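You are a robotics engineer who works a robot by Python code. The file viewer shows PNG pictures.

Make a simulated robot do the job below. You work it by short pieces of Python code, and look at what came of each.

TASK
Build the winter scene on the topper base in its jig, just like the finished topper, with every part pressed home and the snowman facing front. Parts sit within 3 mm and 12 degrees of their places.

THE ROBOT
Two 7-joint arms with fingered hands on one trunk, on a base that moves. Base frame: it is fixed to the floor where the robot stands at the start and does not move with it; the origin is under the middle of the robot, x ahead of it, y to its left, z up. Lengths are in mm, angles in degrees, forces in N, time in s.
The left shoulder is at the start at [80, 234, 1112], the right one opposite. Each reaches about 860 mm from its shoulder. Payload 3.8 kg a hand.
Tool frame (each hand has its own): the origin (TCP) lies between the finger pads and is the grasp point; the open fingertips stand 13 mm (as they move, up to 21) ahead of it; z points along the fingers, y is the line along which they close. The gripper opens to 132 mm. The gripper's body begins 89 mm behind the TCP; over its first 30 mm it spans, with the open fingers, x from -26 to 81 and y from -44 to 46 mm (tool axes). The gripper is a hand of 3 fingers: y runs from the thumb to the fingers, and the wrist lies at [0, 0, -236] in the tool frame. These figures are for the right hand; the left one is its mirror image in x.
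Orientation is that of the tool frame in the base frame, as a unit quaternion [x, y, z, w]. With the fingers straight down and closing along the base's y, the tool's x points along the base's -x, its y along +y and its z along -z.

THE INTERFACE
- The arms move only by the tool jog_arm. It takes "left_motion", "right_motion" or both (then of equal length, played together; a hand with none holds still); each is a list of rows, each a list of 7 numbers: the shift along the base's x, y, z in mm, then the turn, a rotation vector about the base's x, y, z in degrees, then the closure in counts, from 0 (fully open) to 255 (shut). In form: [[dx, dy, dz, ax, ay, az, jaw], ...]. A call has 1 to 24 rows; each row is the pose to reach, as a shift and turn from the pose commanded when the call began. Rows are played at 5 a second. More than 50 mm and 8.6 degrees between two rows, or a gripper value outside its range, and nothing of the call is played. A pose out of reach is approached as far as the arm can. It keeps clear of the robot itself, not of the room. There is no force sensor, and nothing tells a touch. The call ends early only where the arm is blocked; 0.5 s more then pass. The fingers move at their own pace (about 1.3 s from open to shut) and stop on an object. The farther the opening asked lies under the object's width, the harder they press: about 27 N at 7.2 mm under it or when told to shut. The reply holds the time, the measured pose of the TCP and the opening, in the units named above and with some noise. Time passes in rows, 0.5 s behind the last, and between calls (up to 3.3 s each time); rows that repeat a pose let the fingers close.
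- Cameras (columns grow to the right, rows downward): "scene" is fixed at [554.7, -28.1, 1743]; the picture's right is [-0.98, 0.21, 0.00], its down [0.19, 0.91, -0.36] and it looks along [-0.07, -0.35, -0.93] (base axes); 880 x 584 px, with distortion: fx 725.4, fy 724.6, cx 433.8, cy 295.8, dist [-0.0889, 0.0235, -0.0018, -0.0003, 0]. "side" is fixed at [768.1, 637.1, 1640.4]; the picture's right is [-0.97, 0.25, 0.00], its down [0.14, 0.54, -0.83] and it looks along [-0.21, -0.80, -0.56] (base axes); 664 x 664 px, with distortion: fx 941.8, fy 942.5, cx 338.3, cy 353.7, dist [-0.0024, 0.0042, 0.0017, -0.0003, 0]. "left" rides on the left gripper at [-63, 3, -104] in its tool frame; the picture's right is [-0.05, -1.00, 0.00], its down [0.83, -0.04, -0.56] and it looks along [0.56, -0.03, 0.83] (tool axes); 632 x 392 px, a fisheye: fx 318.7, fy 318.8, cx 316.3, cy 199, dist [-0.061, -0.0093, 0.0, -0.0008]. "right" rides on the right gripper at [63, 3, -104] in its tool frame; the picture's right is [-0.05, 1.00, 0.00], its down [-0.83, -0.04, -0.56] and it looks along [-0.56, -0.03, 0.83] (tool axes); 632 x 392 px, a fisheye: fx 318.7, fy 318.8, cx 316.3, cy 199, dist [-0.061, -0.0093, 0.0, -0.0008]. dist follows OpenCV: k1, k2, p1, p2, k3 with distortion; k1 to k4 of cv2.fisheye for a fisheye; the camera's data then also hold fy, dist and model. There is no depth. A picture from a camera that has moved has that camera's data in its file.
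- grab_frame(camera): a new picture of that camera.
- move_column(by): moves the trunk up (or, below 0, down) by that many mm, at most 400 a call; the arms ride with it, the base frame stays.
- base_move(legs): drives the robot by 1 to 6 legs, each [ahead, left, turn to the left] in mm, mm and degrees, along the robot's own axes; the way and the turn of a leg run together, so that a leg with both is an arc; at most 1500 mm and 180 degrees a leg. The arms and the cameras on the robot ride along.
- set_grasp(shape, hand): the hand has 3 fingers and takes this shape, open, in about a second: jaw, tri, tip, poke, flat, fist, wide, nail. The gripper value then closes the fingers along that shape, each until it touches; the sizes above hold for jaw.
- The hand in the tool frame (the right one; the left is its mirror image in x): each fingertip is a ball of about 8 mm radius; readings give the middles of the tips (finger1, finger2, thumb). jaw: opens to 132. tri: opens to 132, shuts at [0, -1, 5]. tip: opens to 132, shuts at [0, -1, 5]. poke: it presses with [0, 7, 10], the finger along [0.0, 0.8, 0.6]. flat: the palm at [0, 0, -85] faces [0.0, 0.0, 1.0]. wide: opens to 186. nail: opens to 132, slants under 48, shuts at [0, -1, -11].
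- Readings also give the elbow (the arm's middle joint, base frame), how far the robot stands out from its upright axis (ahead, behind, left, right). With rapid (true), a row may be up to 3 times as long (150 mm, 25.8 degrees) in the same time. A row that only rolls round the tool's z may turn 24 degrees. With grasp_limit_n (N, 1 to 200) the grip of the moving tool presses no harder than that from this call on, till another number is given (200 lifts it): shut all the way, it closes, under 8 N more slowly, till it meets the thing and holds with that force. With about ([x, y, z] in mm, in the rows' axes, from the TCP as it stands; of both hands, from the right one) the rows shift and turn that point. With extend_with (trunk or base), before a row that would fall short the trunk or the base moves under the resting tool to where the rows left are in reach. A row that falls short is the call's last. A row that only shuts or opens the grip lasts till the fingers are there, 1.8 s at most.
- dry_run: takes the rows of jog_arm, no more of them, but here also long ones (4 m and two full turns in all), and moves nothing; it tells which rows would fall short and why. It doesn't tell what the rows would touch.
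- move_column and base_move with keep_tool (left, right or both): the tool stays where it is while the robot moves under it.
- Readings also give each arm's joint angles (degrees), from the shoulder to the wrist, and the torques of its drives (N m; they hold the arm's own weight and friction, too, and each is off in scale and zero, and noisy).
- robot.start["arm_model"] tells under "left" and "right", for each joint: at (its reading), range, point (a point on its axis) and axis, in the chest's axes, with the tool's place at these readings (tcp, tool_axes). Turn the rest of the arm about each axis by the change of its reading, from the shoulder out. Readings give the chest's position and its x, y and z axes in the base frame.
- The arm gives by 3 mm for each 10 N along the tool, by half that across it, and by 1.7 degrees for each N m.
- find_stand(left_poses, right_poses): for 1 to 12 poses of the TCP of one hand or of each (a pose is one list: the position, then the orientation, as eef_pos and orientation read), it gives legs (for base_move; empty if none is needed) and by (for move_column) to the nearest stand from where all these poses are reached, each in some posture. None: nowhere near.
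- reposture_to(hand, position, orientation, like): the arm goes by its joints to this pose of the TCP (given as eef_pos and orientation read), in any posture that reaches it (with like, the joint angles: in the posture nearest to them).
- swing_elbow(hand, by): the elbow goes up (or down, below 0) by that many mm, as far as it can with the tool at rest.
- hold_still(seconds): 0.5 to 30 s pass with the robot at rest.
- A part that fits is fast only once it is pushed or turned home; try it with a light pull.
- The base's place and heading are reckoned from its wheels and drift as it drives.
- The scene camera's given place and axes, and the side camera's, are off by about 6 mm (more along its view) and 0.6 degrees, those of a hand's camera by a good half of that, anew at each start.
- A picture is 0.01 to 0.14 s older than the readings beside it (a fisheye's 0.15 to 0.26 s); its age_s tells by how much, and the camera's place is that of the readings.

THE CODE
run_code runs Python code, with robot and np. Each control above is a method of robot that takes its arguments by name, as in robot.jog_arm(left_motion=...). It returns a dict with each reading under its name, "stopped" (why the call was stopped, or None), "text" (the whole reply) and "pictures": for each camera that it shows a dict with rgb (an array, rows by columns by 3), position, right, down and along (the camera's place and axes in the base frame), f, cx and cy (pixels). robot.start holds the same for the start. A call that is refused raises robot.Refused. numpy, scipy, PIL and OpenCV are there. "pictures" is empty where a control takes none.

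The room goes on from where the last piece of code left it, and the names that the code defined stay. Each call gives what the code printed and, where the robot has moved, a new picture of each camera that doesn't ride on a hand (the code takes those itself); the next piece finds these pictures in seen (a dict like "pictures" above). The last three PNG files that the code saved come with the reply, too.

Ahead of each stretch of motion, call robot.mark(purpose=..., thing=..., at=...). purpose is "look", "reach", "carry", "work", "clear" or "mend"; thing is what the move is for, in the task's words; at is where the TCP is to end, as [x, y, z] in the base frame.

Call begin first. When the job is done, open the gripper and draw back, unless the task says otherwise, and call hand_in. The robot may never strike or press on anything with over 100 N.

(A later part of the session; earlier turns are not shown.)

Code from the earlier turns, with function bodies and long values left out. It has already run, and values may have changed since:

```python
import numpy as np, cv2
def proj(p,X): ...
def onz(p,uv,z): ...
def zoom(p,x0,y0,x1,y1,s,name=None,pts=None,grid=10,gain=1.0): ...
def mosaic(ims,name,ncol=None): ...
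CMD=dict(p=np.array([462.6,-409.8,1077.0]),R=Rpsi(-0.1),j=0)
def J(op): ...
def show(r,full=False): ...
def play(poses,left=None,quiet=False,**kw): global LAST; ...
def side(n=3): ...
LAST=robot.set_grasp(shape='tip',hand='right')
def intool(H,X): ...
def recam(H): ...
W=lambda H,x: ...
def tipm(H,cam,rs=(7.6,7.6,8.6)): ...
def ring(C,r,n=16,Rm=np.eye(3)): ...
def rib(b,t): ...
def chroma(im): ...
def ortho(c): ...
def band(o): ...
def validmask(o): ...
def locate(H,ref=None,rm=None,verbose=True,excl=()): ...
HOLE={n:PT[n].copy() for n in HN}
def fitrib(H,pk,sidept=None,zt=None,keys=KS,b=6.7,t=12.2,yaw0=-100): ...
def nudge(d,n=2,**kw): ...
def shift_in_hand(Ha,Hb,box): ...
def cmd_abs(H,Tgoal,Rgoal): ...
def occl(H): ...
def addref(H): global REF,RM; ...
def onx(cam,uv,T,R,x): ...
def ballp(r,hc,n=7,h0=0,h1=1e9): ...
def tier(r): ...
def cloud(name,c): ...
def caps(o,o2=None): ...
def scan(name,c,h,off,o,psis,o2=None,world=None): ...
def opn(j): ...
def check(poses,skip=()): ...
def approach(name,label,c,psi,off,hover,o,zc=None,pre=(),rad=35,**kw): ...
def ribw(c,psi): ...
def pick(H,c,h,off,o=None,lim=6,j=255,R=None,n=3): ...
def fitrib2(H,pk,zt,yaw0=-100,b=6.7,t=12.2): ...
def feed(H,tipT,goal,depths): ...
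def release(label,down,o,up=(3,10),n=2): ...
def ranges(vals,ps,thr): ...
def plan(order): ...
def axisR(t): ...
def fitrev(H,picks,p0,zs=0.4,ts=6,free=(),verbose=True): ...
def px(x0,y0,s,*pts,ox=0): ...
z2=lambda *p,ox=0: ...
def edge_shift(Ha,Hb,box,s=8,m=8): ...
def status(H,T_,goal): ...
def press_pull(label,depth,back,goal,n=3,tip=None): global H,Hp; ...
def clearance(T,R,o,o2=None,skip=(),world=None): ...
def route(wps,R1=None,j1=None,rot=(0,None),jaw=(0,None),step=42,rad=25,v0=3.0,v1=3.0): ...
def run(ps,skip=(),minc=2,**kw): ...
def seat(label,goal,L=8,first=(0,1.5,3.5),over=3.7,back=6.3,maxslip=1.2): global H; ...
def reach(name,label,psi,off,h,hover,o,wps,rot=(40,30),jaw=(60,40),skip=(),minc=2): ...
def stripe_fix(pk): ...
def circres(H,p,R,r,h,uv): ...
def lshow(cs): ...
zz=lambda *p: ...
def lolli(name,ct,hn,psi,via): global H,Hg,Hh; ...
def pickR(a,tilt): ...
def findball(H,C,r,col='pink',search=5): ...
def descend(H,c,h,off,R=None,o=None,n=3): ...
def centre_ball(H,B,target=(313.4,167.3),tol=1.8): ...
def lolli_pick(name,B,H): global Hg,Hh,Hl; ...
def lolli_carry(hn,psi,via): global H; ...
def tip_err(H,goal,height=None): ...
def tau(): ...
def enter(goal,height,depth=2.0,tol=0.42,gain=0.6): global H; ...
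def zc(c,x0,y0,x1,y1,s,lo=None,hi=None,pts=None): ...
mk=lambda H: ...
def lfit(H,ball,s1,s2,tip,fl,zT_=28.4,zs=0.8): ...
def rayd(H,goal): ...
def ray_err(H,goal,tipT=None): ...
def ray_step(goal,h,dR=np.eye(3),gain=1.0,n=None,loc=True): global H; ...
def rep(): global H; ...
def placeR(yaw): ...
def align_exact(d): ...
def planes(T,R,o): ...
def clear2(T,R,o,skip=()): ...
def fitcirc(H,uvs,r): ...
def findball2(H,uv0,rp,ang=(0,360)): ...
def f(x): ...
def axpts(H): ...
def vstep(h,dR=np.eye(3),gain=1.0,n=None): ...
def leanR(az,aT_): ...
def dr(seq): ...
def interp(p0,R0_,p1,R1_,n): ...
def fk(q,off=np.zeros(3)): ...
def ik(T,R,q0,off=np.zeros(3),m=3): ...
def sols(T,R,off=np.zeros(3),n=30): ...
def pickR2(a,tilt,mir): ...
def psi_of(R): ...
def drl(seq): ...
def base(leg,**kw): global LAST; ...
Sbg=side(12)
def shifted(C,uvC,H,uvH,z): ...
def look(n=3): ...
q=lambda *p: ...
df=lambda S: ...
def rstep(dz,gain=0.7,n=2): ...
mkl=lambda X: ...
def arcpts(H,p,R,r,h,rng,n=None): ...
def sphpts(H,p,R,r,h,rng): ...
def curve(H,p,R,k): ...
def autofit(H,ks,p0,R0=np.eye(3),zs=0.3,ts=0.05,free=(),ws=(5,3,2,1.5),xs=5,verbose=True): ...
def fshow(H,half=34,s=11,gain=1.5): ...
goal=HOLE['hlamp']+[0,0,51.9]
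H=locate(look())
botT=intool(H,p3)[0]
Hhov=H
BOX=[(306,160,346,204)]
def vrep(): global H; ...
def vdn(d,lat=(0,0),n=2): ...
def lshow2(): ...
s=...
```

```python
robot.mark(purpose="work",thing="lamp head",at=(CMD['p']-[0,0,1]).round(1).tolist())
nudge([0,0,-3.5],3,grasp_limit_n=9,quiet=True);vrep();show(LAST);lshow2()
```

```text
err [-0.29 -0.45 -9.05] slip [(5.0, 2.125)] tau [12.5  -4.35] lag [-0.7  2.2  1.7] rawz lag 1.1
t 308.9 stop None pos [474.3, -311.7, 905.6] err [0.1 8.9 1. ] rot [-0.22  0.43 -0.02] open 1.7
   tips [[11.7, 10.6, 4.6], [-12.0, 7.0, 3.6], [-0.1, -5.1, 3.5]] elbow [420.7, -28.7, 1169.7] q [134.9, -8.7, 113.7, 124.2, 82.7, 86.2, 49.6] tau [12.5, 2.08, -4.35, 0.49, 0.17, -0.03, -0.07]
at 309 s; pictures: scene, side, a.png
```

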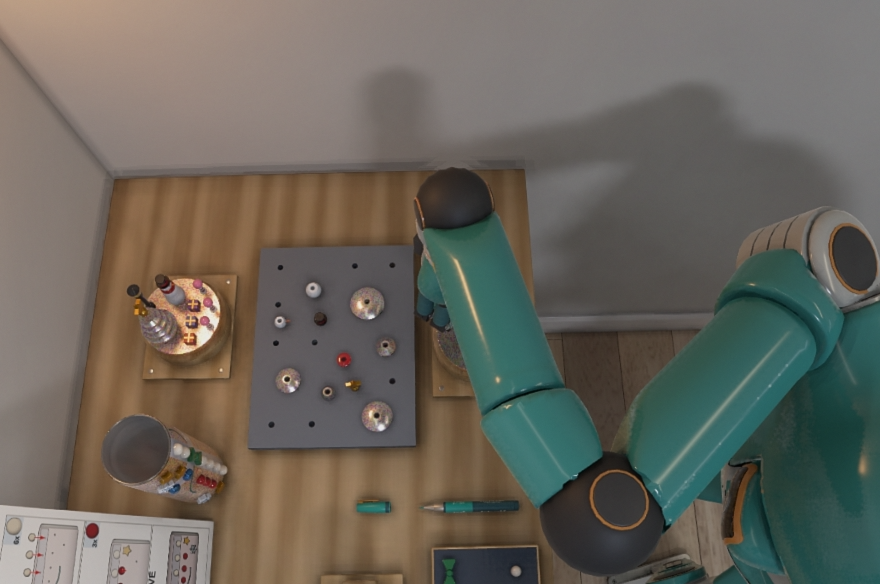

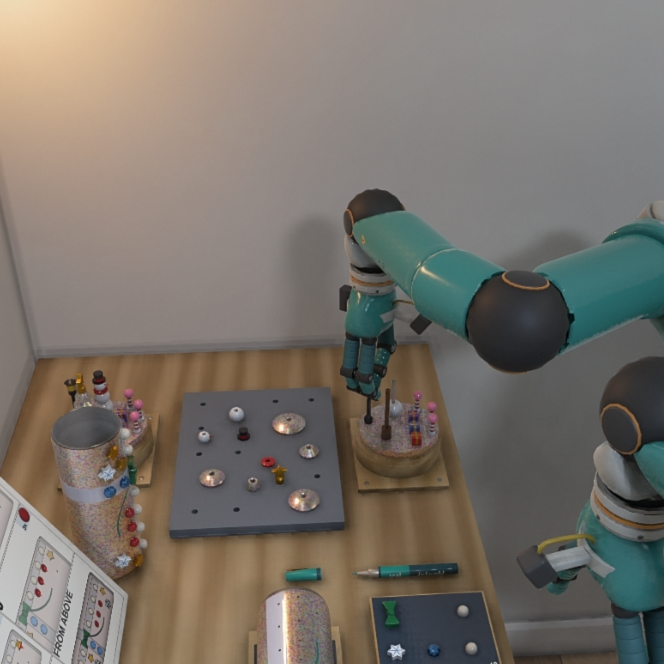

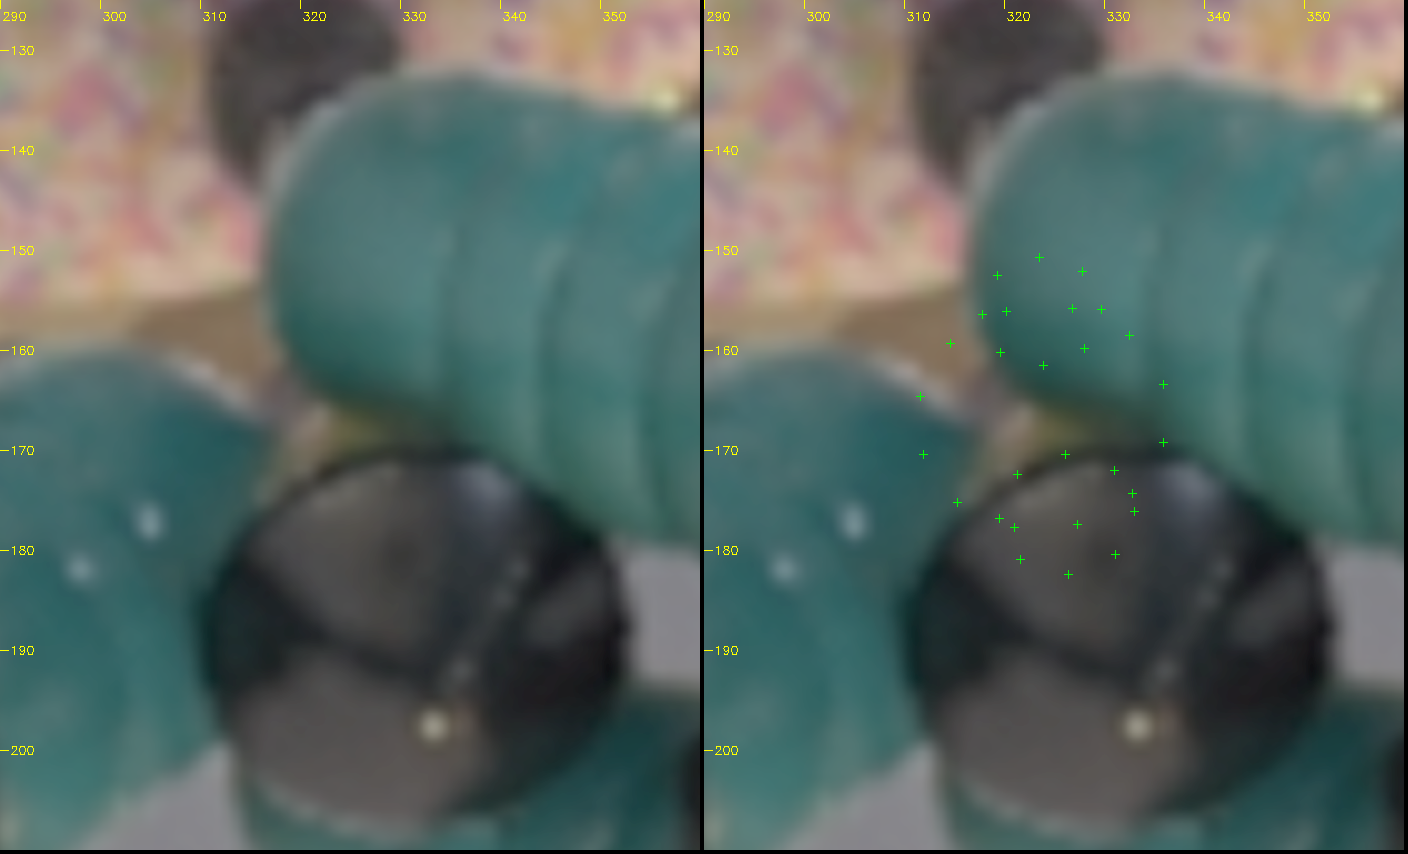

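```python
Hhov=H;BOX=[(311,165,352,208)]
nudge([-1.1,-1.1,-2.2],3,grasp_limit_n=8,quiet=True);vrep();show(LAST);lshow2()
```

```text
err [ -1.12  -1.58 -10.64] slip [(3.75, 2.0)] tau [12.38 -4.02] lag [-0.5  2.2  2.3] rawz lag 3.3
t 309.7 stop None pos [473.5, -313.3, 905.0] err [0.4 8.4 2.6] rot [-0.22  0.43 -0.02] open 1.0
   tips [[12.2, 9.2, 5.4], [-11.8, 6.9, 4.0], [-0.4, -3.1, 2.1]] elbow [418.9, -27.7, 1170.7] q [134.7, -8.6, 113.8, 124.3, 82.8, 86.1, 49.4] tau [12.38, 1.93, -4.02, 0.87, 0.19, -0.04, -0.06]
at 310 s; pictures: scene, side, a.png
```

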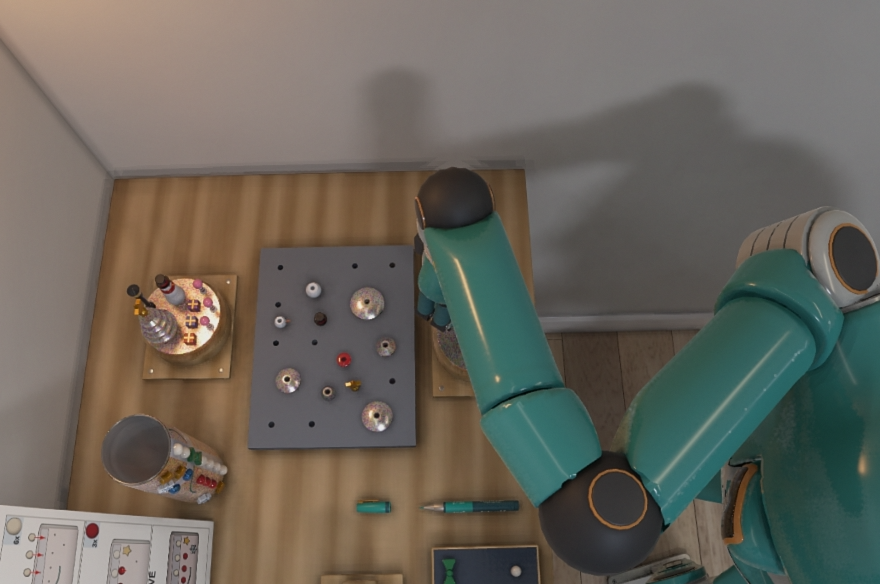

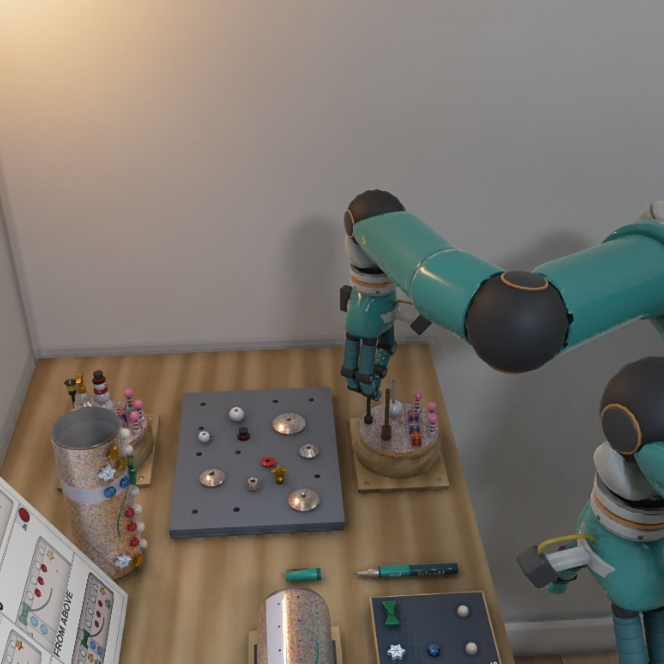

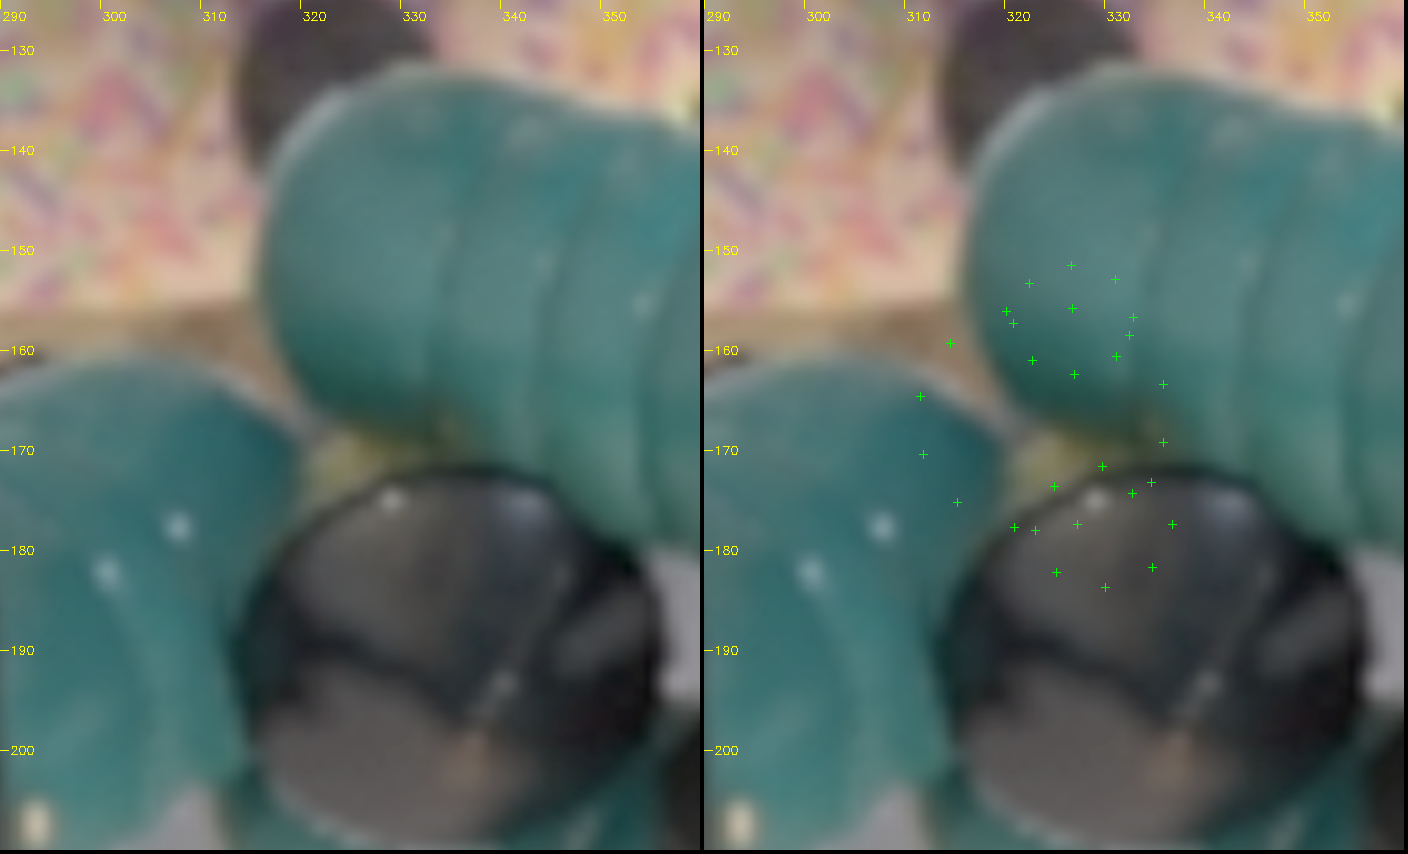

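```python
def capfit(H,g):
    X=onz(H,np.array(g),goal[2]+10)[0]-[0,0,17.47]
    return autofit(H,[['c',8.21,17.47,[(-180,180)]]],X,zs=0.05,ws=(2,1.5))[0]
print(capfit(H,(335,191))-goal)
Hhov=H;BOX=[(314,168,356,210)]
nudge([0.4,0.4,6.5],3,grasp_limit_n=6,quiet=True);vrep();show(LAST);lshow2()
C=side();print([edge_shift(Sbg,C,b,m=4) for b in[(360,440,400,482),(357,412,378,445)]])
```

```text
base [ 478.92 -314.25  892.5 ] axis [0. 0. 1.] rms 0.68  tool [-1.13  7.64 12.43]
[ 1.41175238  0.07562452 -7.46764117]
err [-2.18 -0.92 -7.29] slip [(3.0, 0.875)] tau [14.54 -6.05] lag [-2.   2.5 -0.9] rawz lag -0.1
t 310.9 stop None pos [474.6, -312.2, 909.3] err [1.1 9.1 0.4] rot [-0.22  0.43 -0.02] open 0.3
   tips [[12.2, 9.2, 5.4], [-11.6, 7.7, 4.2], [0.1, -4.0, 2.9]] elbow [422.6, -31.2, 1172.9] q [135.1, -8.8, 113.4, 124.2, 82.3, 86.5, 49.7] tau [14.54, 3.27, -6.05, 0.24, 0.1, 0.05, -0.07]
[(-0.125, 0.0, 0.76), (-1.0, -0.875, 0.8)]
at 311 s; pictures: scene, side, a.png
```

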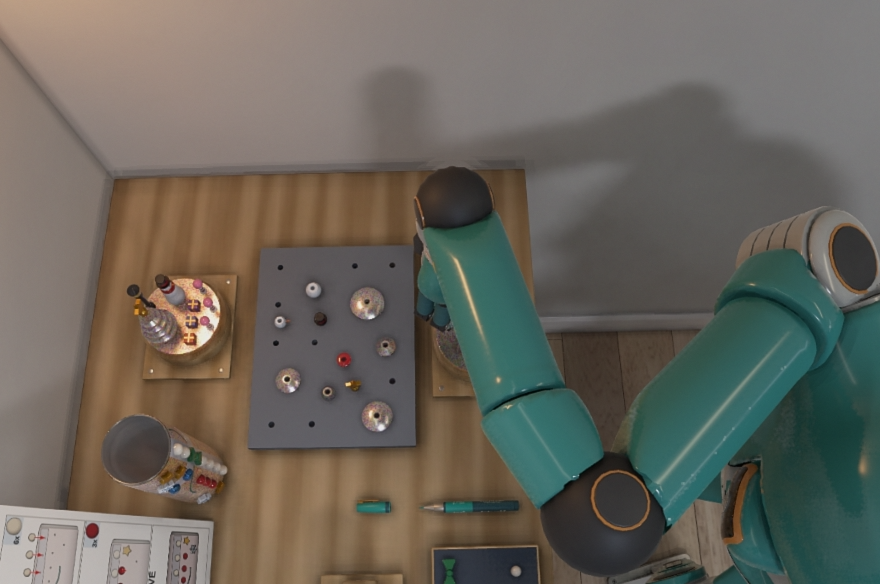

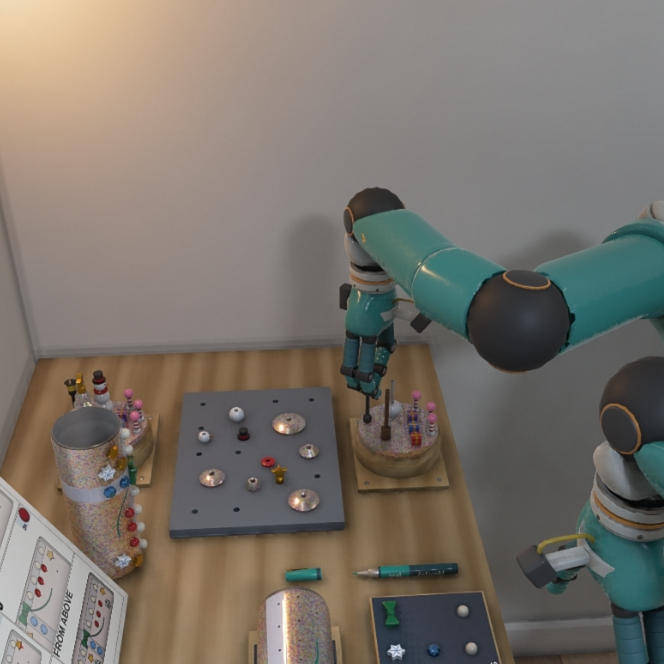

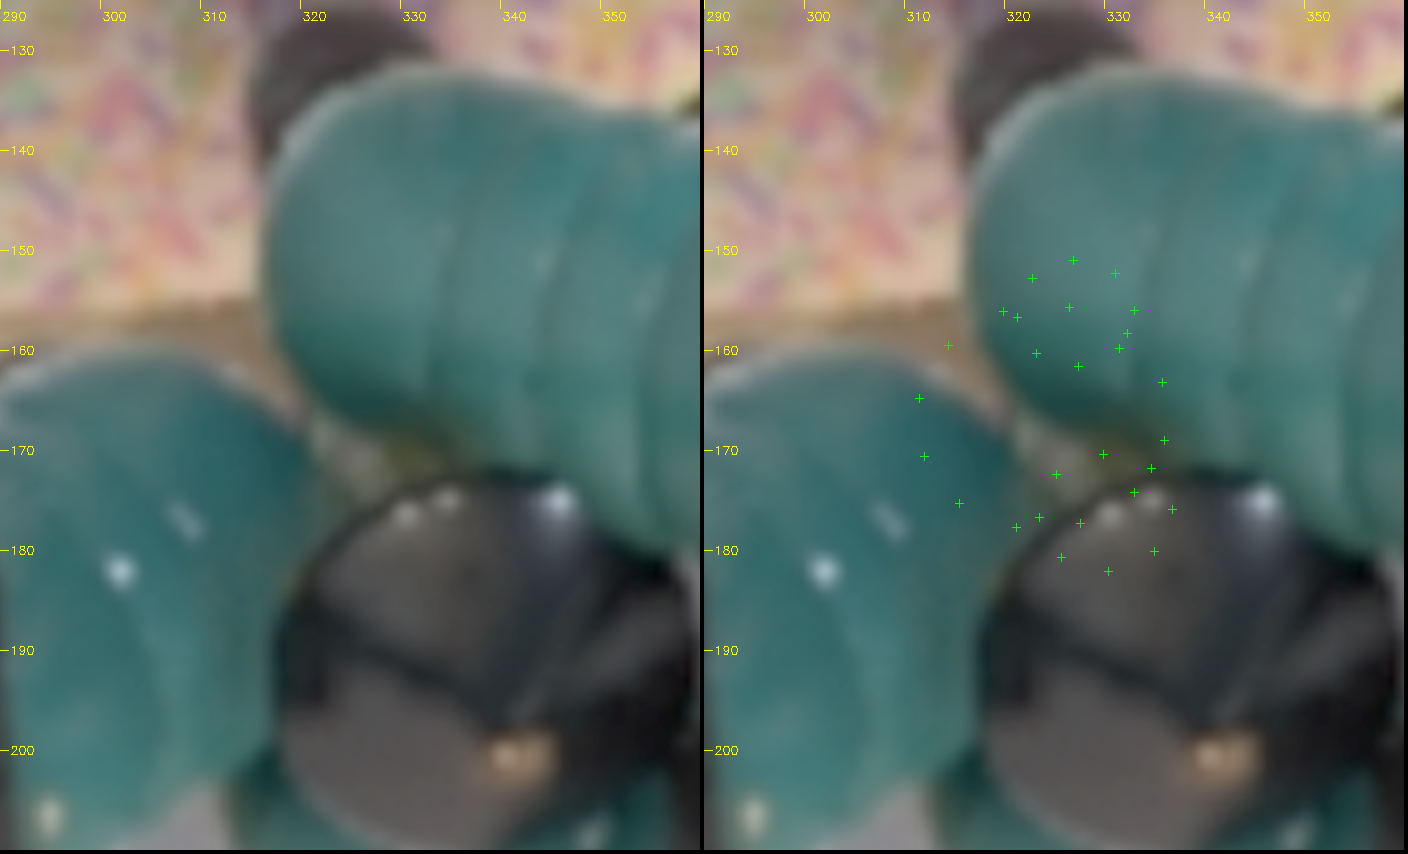

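```python
C1=side(8)
mosaic([zoom(C_,345,365,455,485,7,gain=1.3) for C_ in(Sbg,C1)],'a.png')
for n,b in dict(foot=(360,412,376,427),trunkfoot=(378,424,394,443),trunktop=(382,386,391,398),snowtop=(389,376,399,388),ball=(388,400,403,419),red=(409,432,423,448),l1=(411,391,423,402),rimL=(356,424,372,448),rimF=(380,446,420,460),rimR=(425,436,440,452)).items(): print(n,edge_shift(Sbg,C1,b,m=4))
```

```text
foot (-1.0, -0.875, 0.87)
trunkfoot (-0.5, 0.375, 0.85)
trunktop (-0.375, 0.5, 0.83)
snowtop (-1.875, 0.125, 0.8)
ball (-0.625, 0.125, 0.8)
red (-0.125, 0.0, 0.8)
l1 (-1.375, 0.125, 0.77)
rimL (-0.25, 0.75, 0.45)
rimF (-0.125, 0.125, 0.66)
rimR (-0.625, 0.125, 0.62)
at 311 s; pictures: a.png
```

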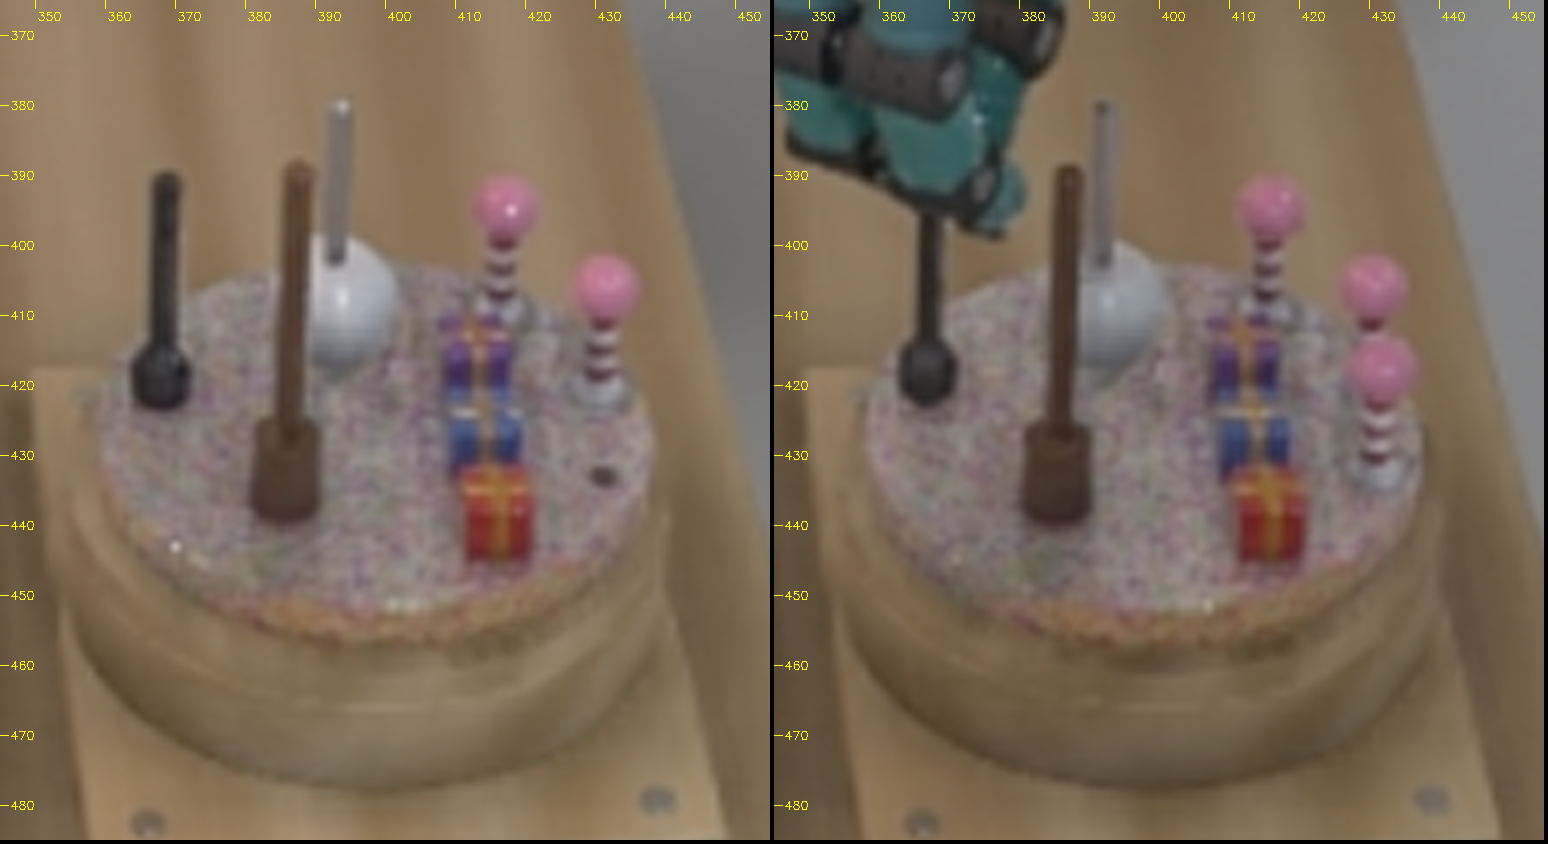

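```python
robot.mark(purpose="mend",thing="lamp head and lamp post",at=(CMD['p']+[0,0,4]).round(1).tolist())
p0=CMD['p'].copy();R=CMD['R']
play([(p0+[0.2,0.2,-2.5],R,255),(p0+[0.5,0.5,-5],R,255),(p0+[0.7,0.7,-6.5],R,255),(p0+[0.9,0.9,-7.5],R,J(8)),(p0+[1,1,-8],R,J(20)),(p0+[1,1,-8],R,J(20))],grasp_limit_n=3)
H=locate(look());C1=side(8)
SB=dict(foot=(360,412,376,427),trunkfoot=(378,424,394,443),trunktop=(382,386,391,398),snowtop=(389,376,399,388),red=(409,432,423,448),l1=(411,391,423,402),rimL=(356,424,372,448),rimF=(380,446,420,460))
def sb(C1,ref=None): print({n:edge_shift(Sbg if ref is None else ref,C1,b,m=4)[:2] for n,b in SB.items()})
sb(C1)
mosaic([zoom(H,280,110,380,220,7,gain=1.5,pts=proj(H,np.vstack([ring(goal+[0,0,10],8.2,12),ring(HOLE['hlamp'],5.8,10)]))),zoom(C1,345,365,455,485,7,gain=1.3)],'a.png')
```

```text
t 313.0 stop None pos [476.0, -309.7, 901.8] err [ 1.5 10.6  0.9] rot [-0.16  0.28 -0.07] open 22.4
   tips [[11.8, 20.4, 5.2], [-11.6, 19.5, 4.7], [-0.2, -19.1, 4.1]] elbow [419.4, -28.5, 1170.0] q [135.1, -8.7, 114.8, 124.4, 83.1, 85.4, 49.7] tau [14.36, 2.44, -5.69, 0.63, 0.06, 0.08, -0.11]
locate [-2.43  1.52 -1.02 -0.06  0.   -0.58] px 18933 ncc 0.88
{'foot': (-1.125, 0.0), 'trunkfoot': (-0.5, 0.5), 'trunktop': (-0.75, 4.0), 'snowtop': (-0.25, 0.625), 'red': (-0.125, 0.0), 'l1': (-1.375, 0.125), 'rimL': (-0.25, 0.875), 'rimF': (-0.125, 0.125)}
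at 313 s; pictures: scene, side, a.png
```

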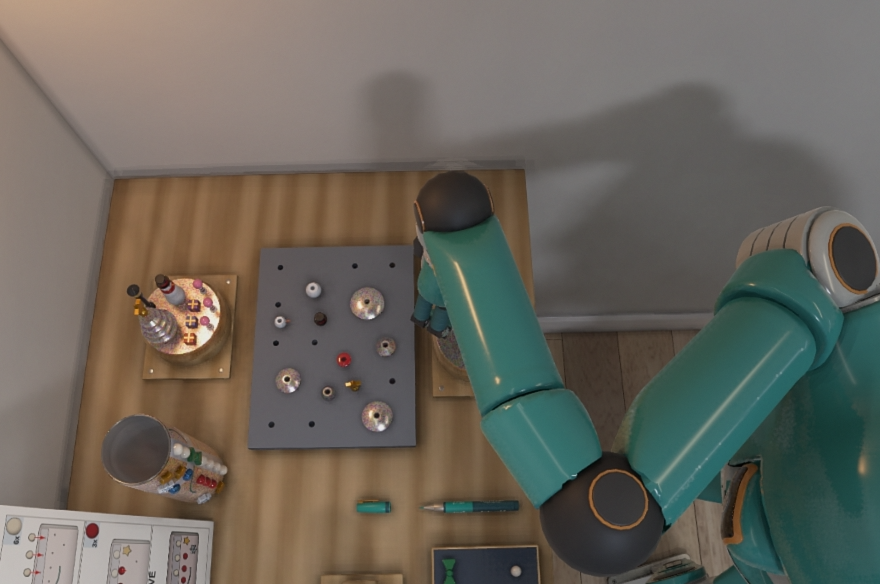

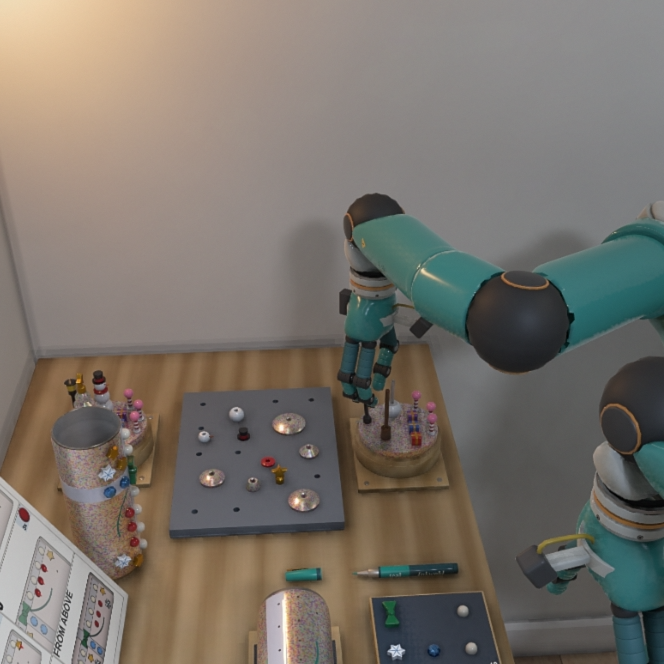

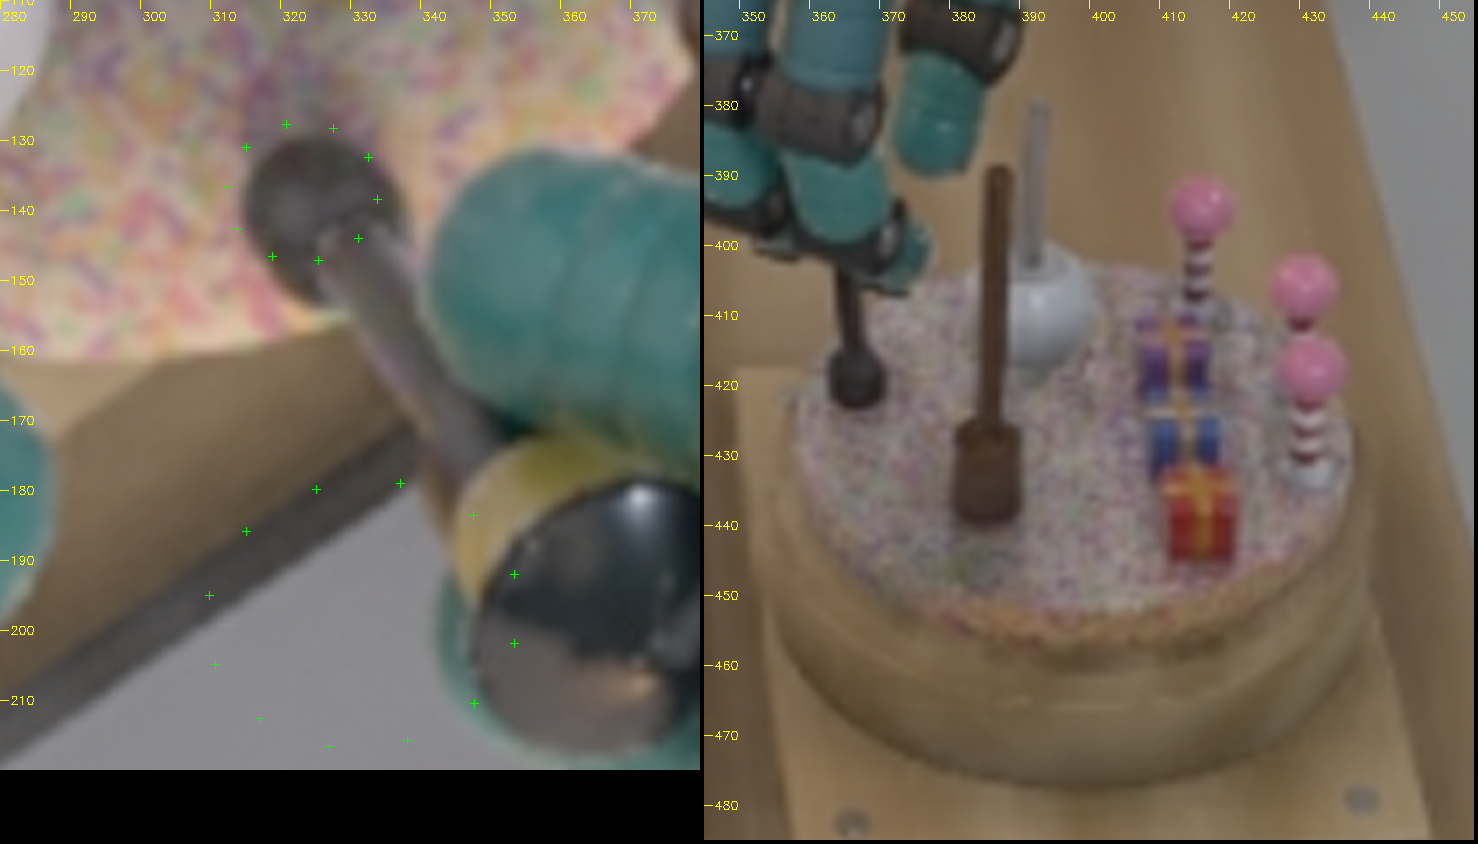

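```python
H=locate(look(5))
X=onz(H,np.array([369.,197.5]),goal[2]+9.5)[0];ax=X-HOLE['hlamp'];ax/=np.linalg.norm(ax);print(X,ax,np.degrees(np.arccos(ax[2])),intool(H,X))
mosaic([zoom(H,290,115,420,245,6.2,gain=1.6),zc(C1,340,370,385,430,13)],'a.png')
```

```text
locate [-2.42  1.5  -1.05 -0.05  0.02 -0.59] px 18914 ncc 0.88
[ 488.03979253 -305.234615    909.46918244] [0.16732413 0.1443366  0.97527923] 12.766367828405137 [[-1.64457048 20.9849197  -7.97067684]]
at 313 s; pictures: a.png
```

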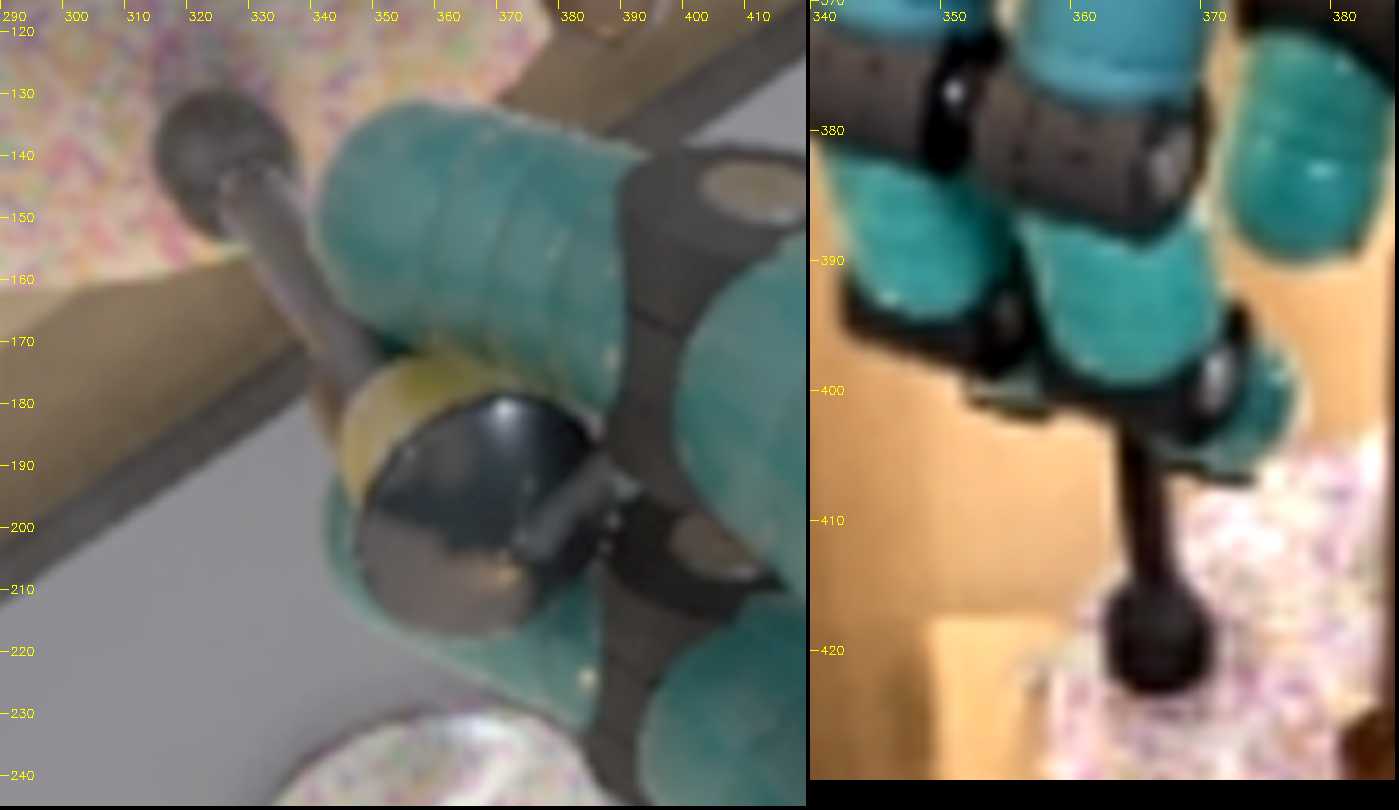

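```python
Pj=X-ax*13;d=goal-Pj;d[2]=0;print(d,intool(H,Pj))
robot.mark(purpose="mend",thing="lamp head and lamp post",at=(CMD['p']+d).round(1).tolist())
ps=[(CMD['p']+d*f+[0,0,-0.7*f],CMD['R'],CMD['j']) for f in(.15,.38,.62,.85,1)];print(check(ps,skip=('post',)))
play(ps)
H=locate(look());C1=side(8);sb(C1)
mosaic([zoom(H,290,115,420,245,6.2,gain=1.6,pts=proj(H,np.vstack([ring(goal+[0,0,10],8.2,12),ring(HOLE['hlamp'],5.8,10)]))),zc(C1,340,370,385,430,13)],'a.png')
```

```text
[-8.35889914 -7.21052641  0.        ] [[-1.78769734 17.6313845   4.58851567]]
(12.0, 'sball')
t 314.7 stop None pos [467.3, -317.9, 901.2] err [1.1 9.6 1. ] rot [-0.16  0.28 -0.07] open 20.3
   tips [[11.5, 17.8, 5.3], [-11.7, 17.8, 4.8], [-0.2, -19.1, 4.1]] elbow [420.5, -35.3, 1173.0] q [134.8, -7.7, 114.4, 125.6, 83.0, 85.2, 47.4] tau [13.58, 2.79, -5.75, 0.52, 0.06, -0.06, -0.09]
locate [-1.92  3.06 -0.39 -0.13  0.08 -0.66] px 20289 ncc 0.88
{'foot': (-0.5, -0.5), 'trunkfoot': (-0.5, 0.5), 'trunktop': (-0.5, 0.875), 'snowtop': (-4.0, -2.125), 'red': (0.0, 0.0), 'l1': (-1.25, 0.125), 'rimL': (-0.25, 0.75), 'rimF': (-0.125, 0.125)}
at 315 s; pictures: scene, side, a.png
```

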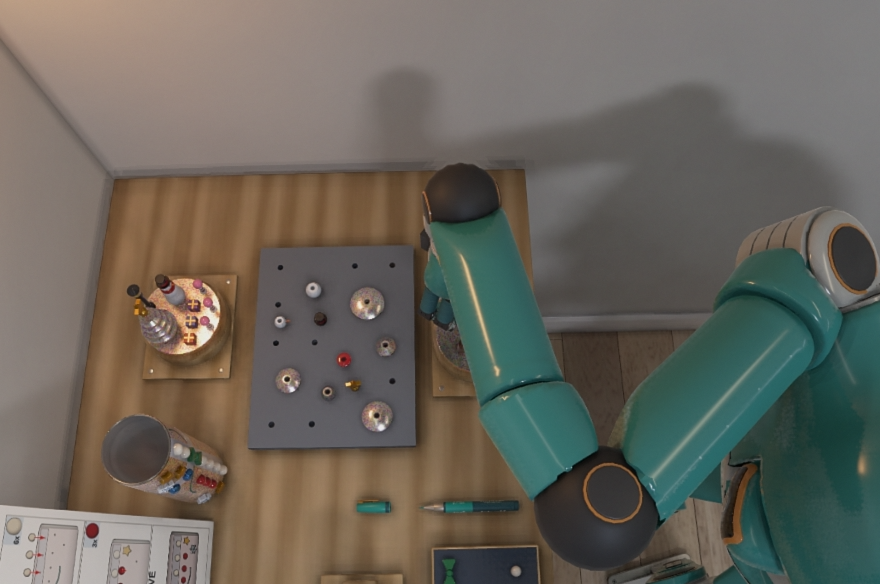

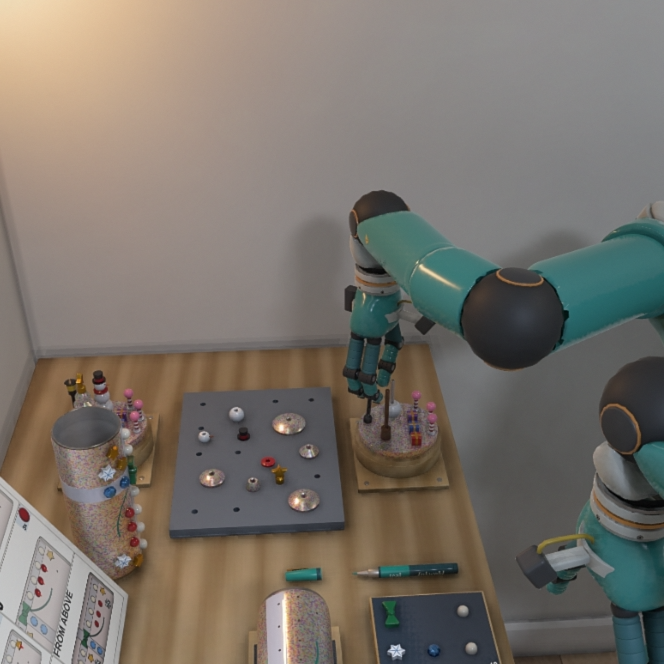

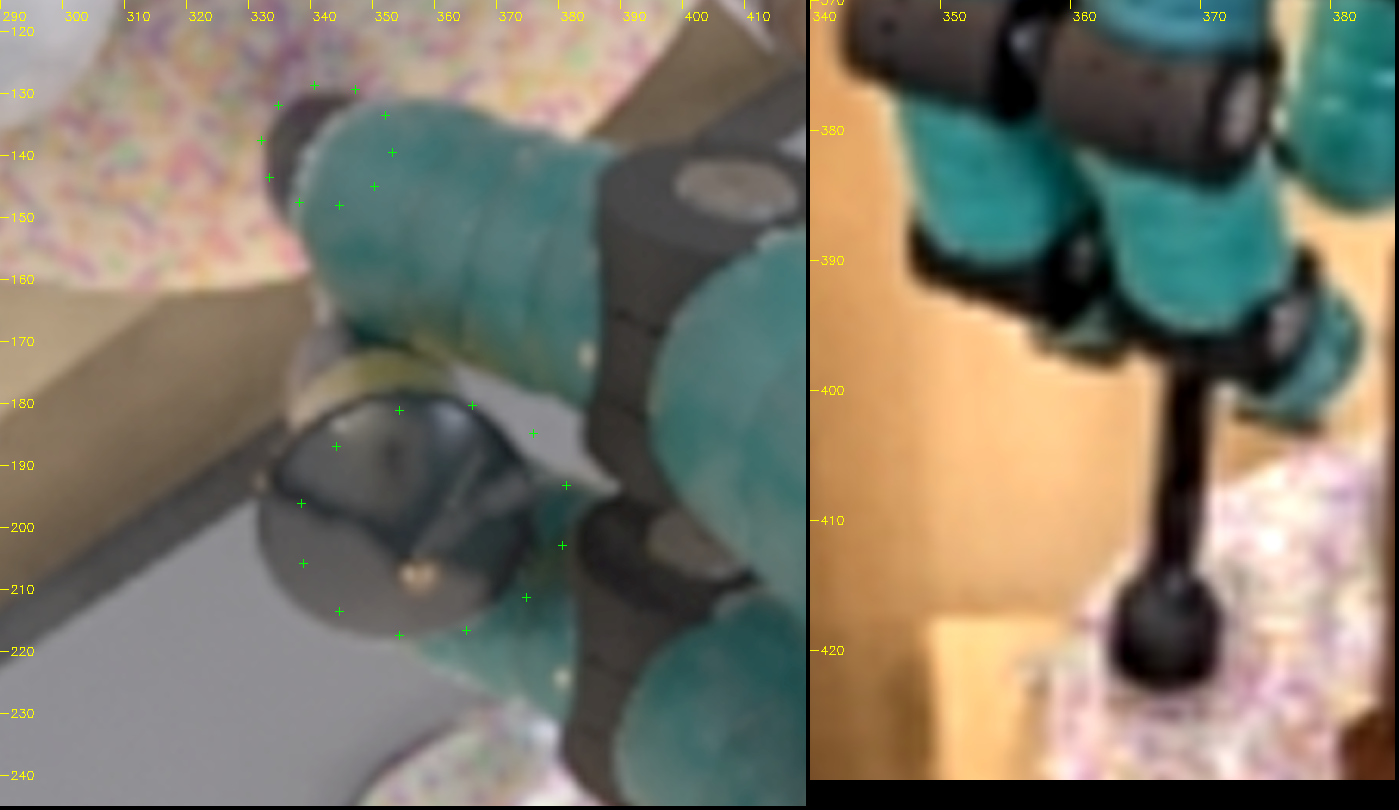

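```python
dy=CMD['R'][:,1]*2.0;dy[2]=0
robot.mark(purpose="mend",thing="lamp head and lamp post",at=(CMD['p']+dy-[0,0,12]).round(1).tolist())
p0=CMD['p'].copy()
ps=[(p0+dy*f+[0,0,-z],CMD['R'],CMD['j']) for f,z in((.6,.5),(1,1.5),(1,3),(1,4.5),(1,6))]
play(ps)
H=locate(look());C1=side(8);sb(C1)
mosaic([zoom(H,290,115,420,245,6.2,gain=1.6,pts=proj(H,np.vstack([ring(goal+[0,0,10],8.2,12),ring(HOLE['hlamp'],5.8,10)]))),zc(C1,340,370,385,430,13)],'a.png')
```

```text
t 316.0 stop None pos [466.9, -314.7, 894.6] err [-0.7 11.4  0.4] rot [-0.16  0.28 -0.02] open 19.5
   tips [[11.9, 17.8, 5.8], [-11.7, 17.8, 4.8], [-0.2, -19.1, 4.1]] elbow [424.8, -32.8, 1169.0] q [134.1, -8.2, 115.0, 125.6, 84.1, 84.9, 47.6] tau [13.97, 2.46, -5.59, 0.64, 0.04, 0.02, -0.08]
locate [-2.35  1.48 -0.13 -0.07  0.04 -0.66] px 21011 ncc 0.88
{'foot': (-0.5, -0.125), 'trunkfoot': (-0.5, 0.5), 'trunktop': (-0.5, 0.625), 'snowtop': (-2.5, -4.0), 'red': (-0.125, 0.0), 'l1': (-1.25, 0.125), 'rimL': (-0.375, 0.75), 'rimF': (-0.125, 0.125)}
at 316 s; pictures: scene, side, a.png
```

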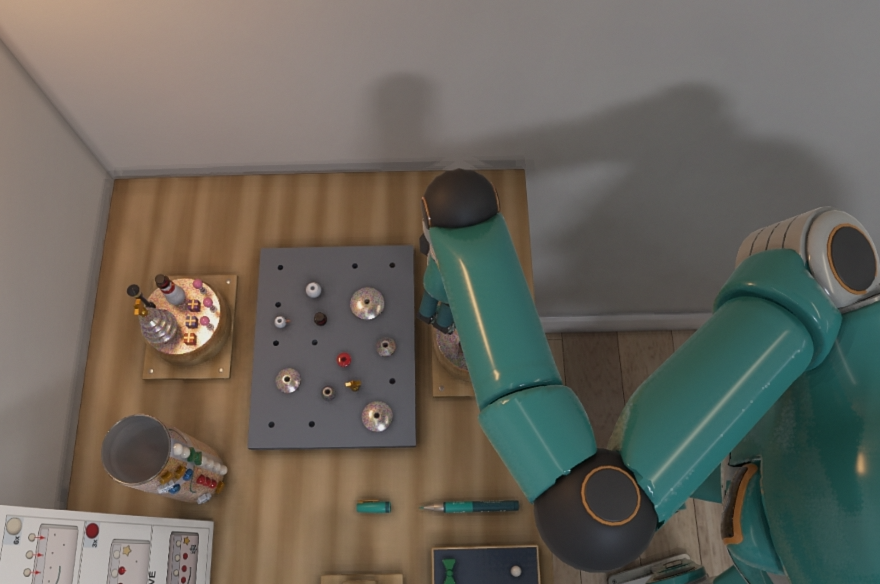

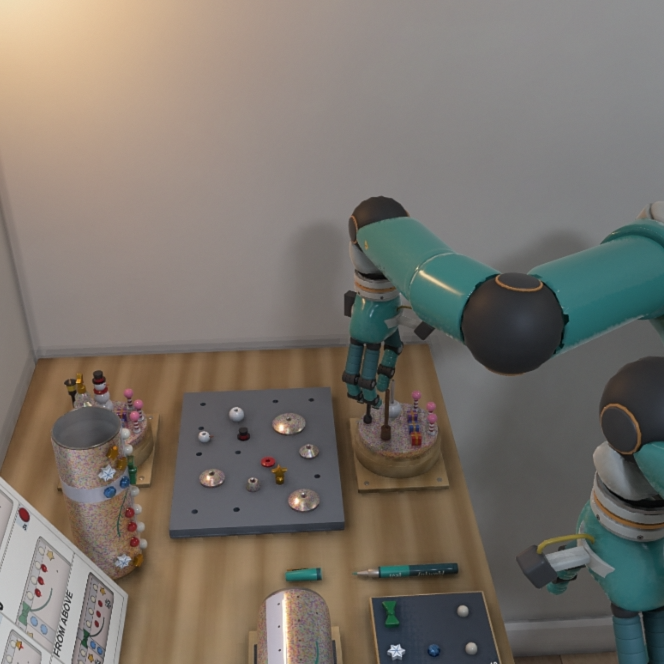

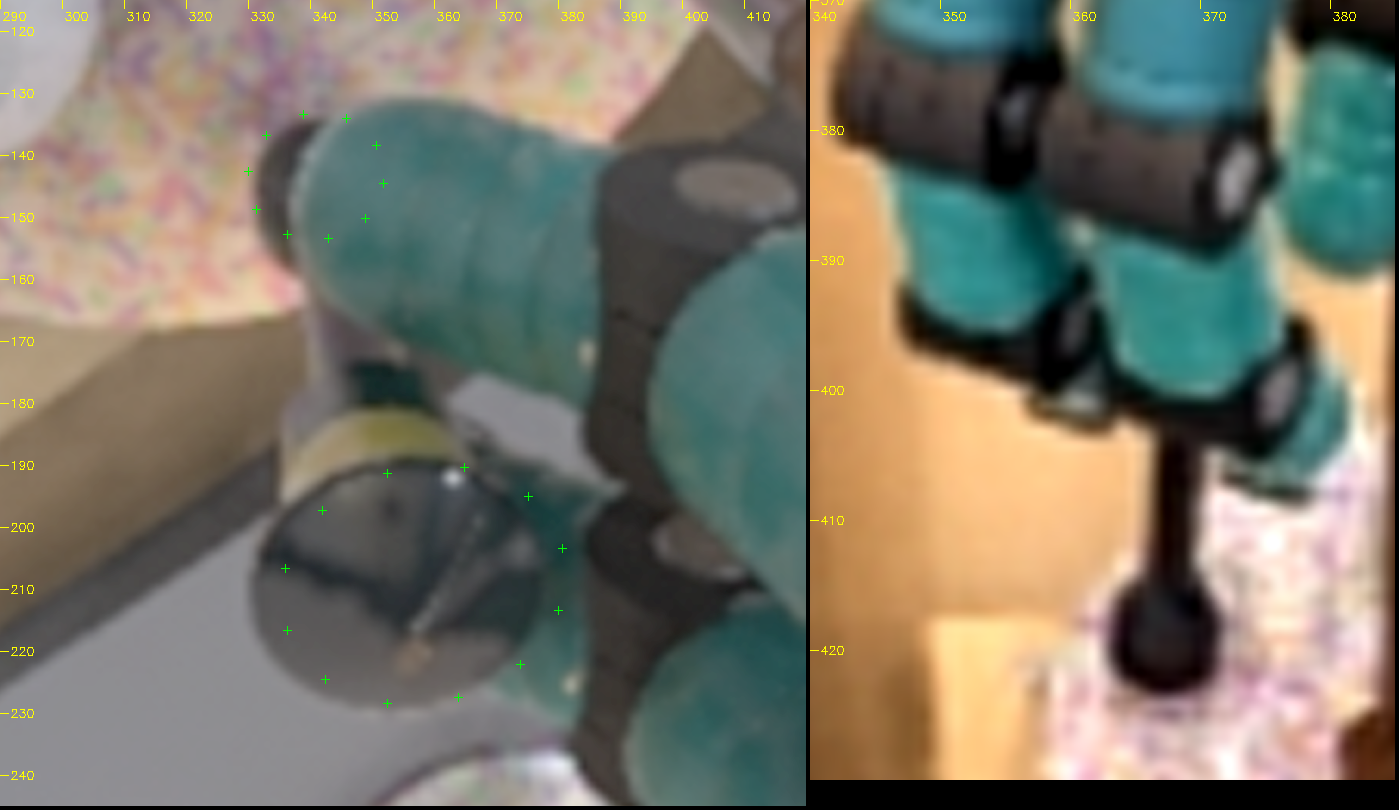

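```python
Xc=capfit(H,(353,209))+[0,0,17.47];print(Xc-goal)
R=CMD['R'];tgt=np.r_[(0.5*Xc+0.5*goal)[:2],0]-R@np.array([0,3.2,0]);d=tgt-H['T'];d[2]=0;print(d)
p0=CMD['p'].copy();zt=goal[2]+10+2+4.7
robot.mark(purpose="mend",thing="lamp head and lamp post",at=np.r_[(p0+d)[:2],zt].round(1).tolist())
ps=[(p0+d*f+[0,0,z],R,J(o)) for f,z,o in((.1,-1.5,20),(.35,-2,21),(.7,-1,22),(.95,3,23),(1,10,23),(1,17,23),(1,zt-p0[2]-1,23),(1,zt-p0[2],23))]
print(check(ps,skip=('post',)));play(ps)
H=locate(look());C1=side(8);sb(C1)
Xc=capfit(H,proj(H,Xc)[0])+[0,0,17.47];print(Xc-goal,intool(H,Xc))
mosaic([zoom(H,270,105,390,225,6.6,gain=1.6,pts=proj(H,np.vstack([ring(goal+[0,0,10],8.2,12),ring(HOLE['hlamp'],5.8,10)]))),zc(C1,340,370,385,430,13)],'a.png')
```

```text
base [ 476.23 -315.37  892.52] axis [-0.  0.  1.] rms 0.86  tool [-2.33 13.96  2.26]
[-1.27928414 -1.04645866 10.02299197]
[10.01036353  6.44905736  0.        ]
(11.9, 'sball')
t 317.9 stop None pos [479.0, -310.3, 917.7] err [1.4 9.3 1. ] rot [-0.16  0.28 -0.02] open 23.2
   tips [[12.2, 19.1, 5.5], [-11.7, 19.1, 5.7], [0.6, -20.7, 4.4]] elbow [416.1, -29.3, 1176.3] q [136.1, -8.7, 112.9, 123.4, 81.0, 87.0, 50.8] tau [14.73, 3.48, -5.98, 0.3, 0.0, 0.07, -0.07]
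locate [-3.28  2.21 -1.68 -0.1  -0.03 -0.63] px 19125 ncc 0.88
{'foot': (-0.875, -0.125), 'trunkfoot': (-0.5, 0.5), 'trunktop': (-0.375, 0.5), 'snowtop': (-1.0, -0.125), 'red': (-0.125, 0.0), 'l1': (-1.25, 0.125), 'rimL': (-0.25, 0.75), 'rimF': (-0.125, 0.125)}
base [ 478.56 -315.14  892.51] axis [-0.  0.  1.] rms 0.51  tool [-1.53  3.55 23.41]
[ 1.05352845 -0.8138583  10.01399782] [[-1.11266356  4.22061624  5.95692854]]
at 318 s; pictures: scene, side, a.png
```

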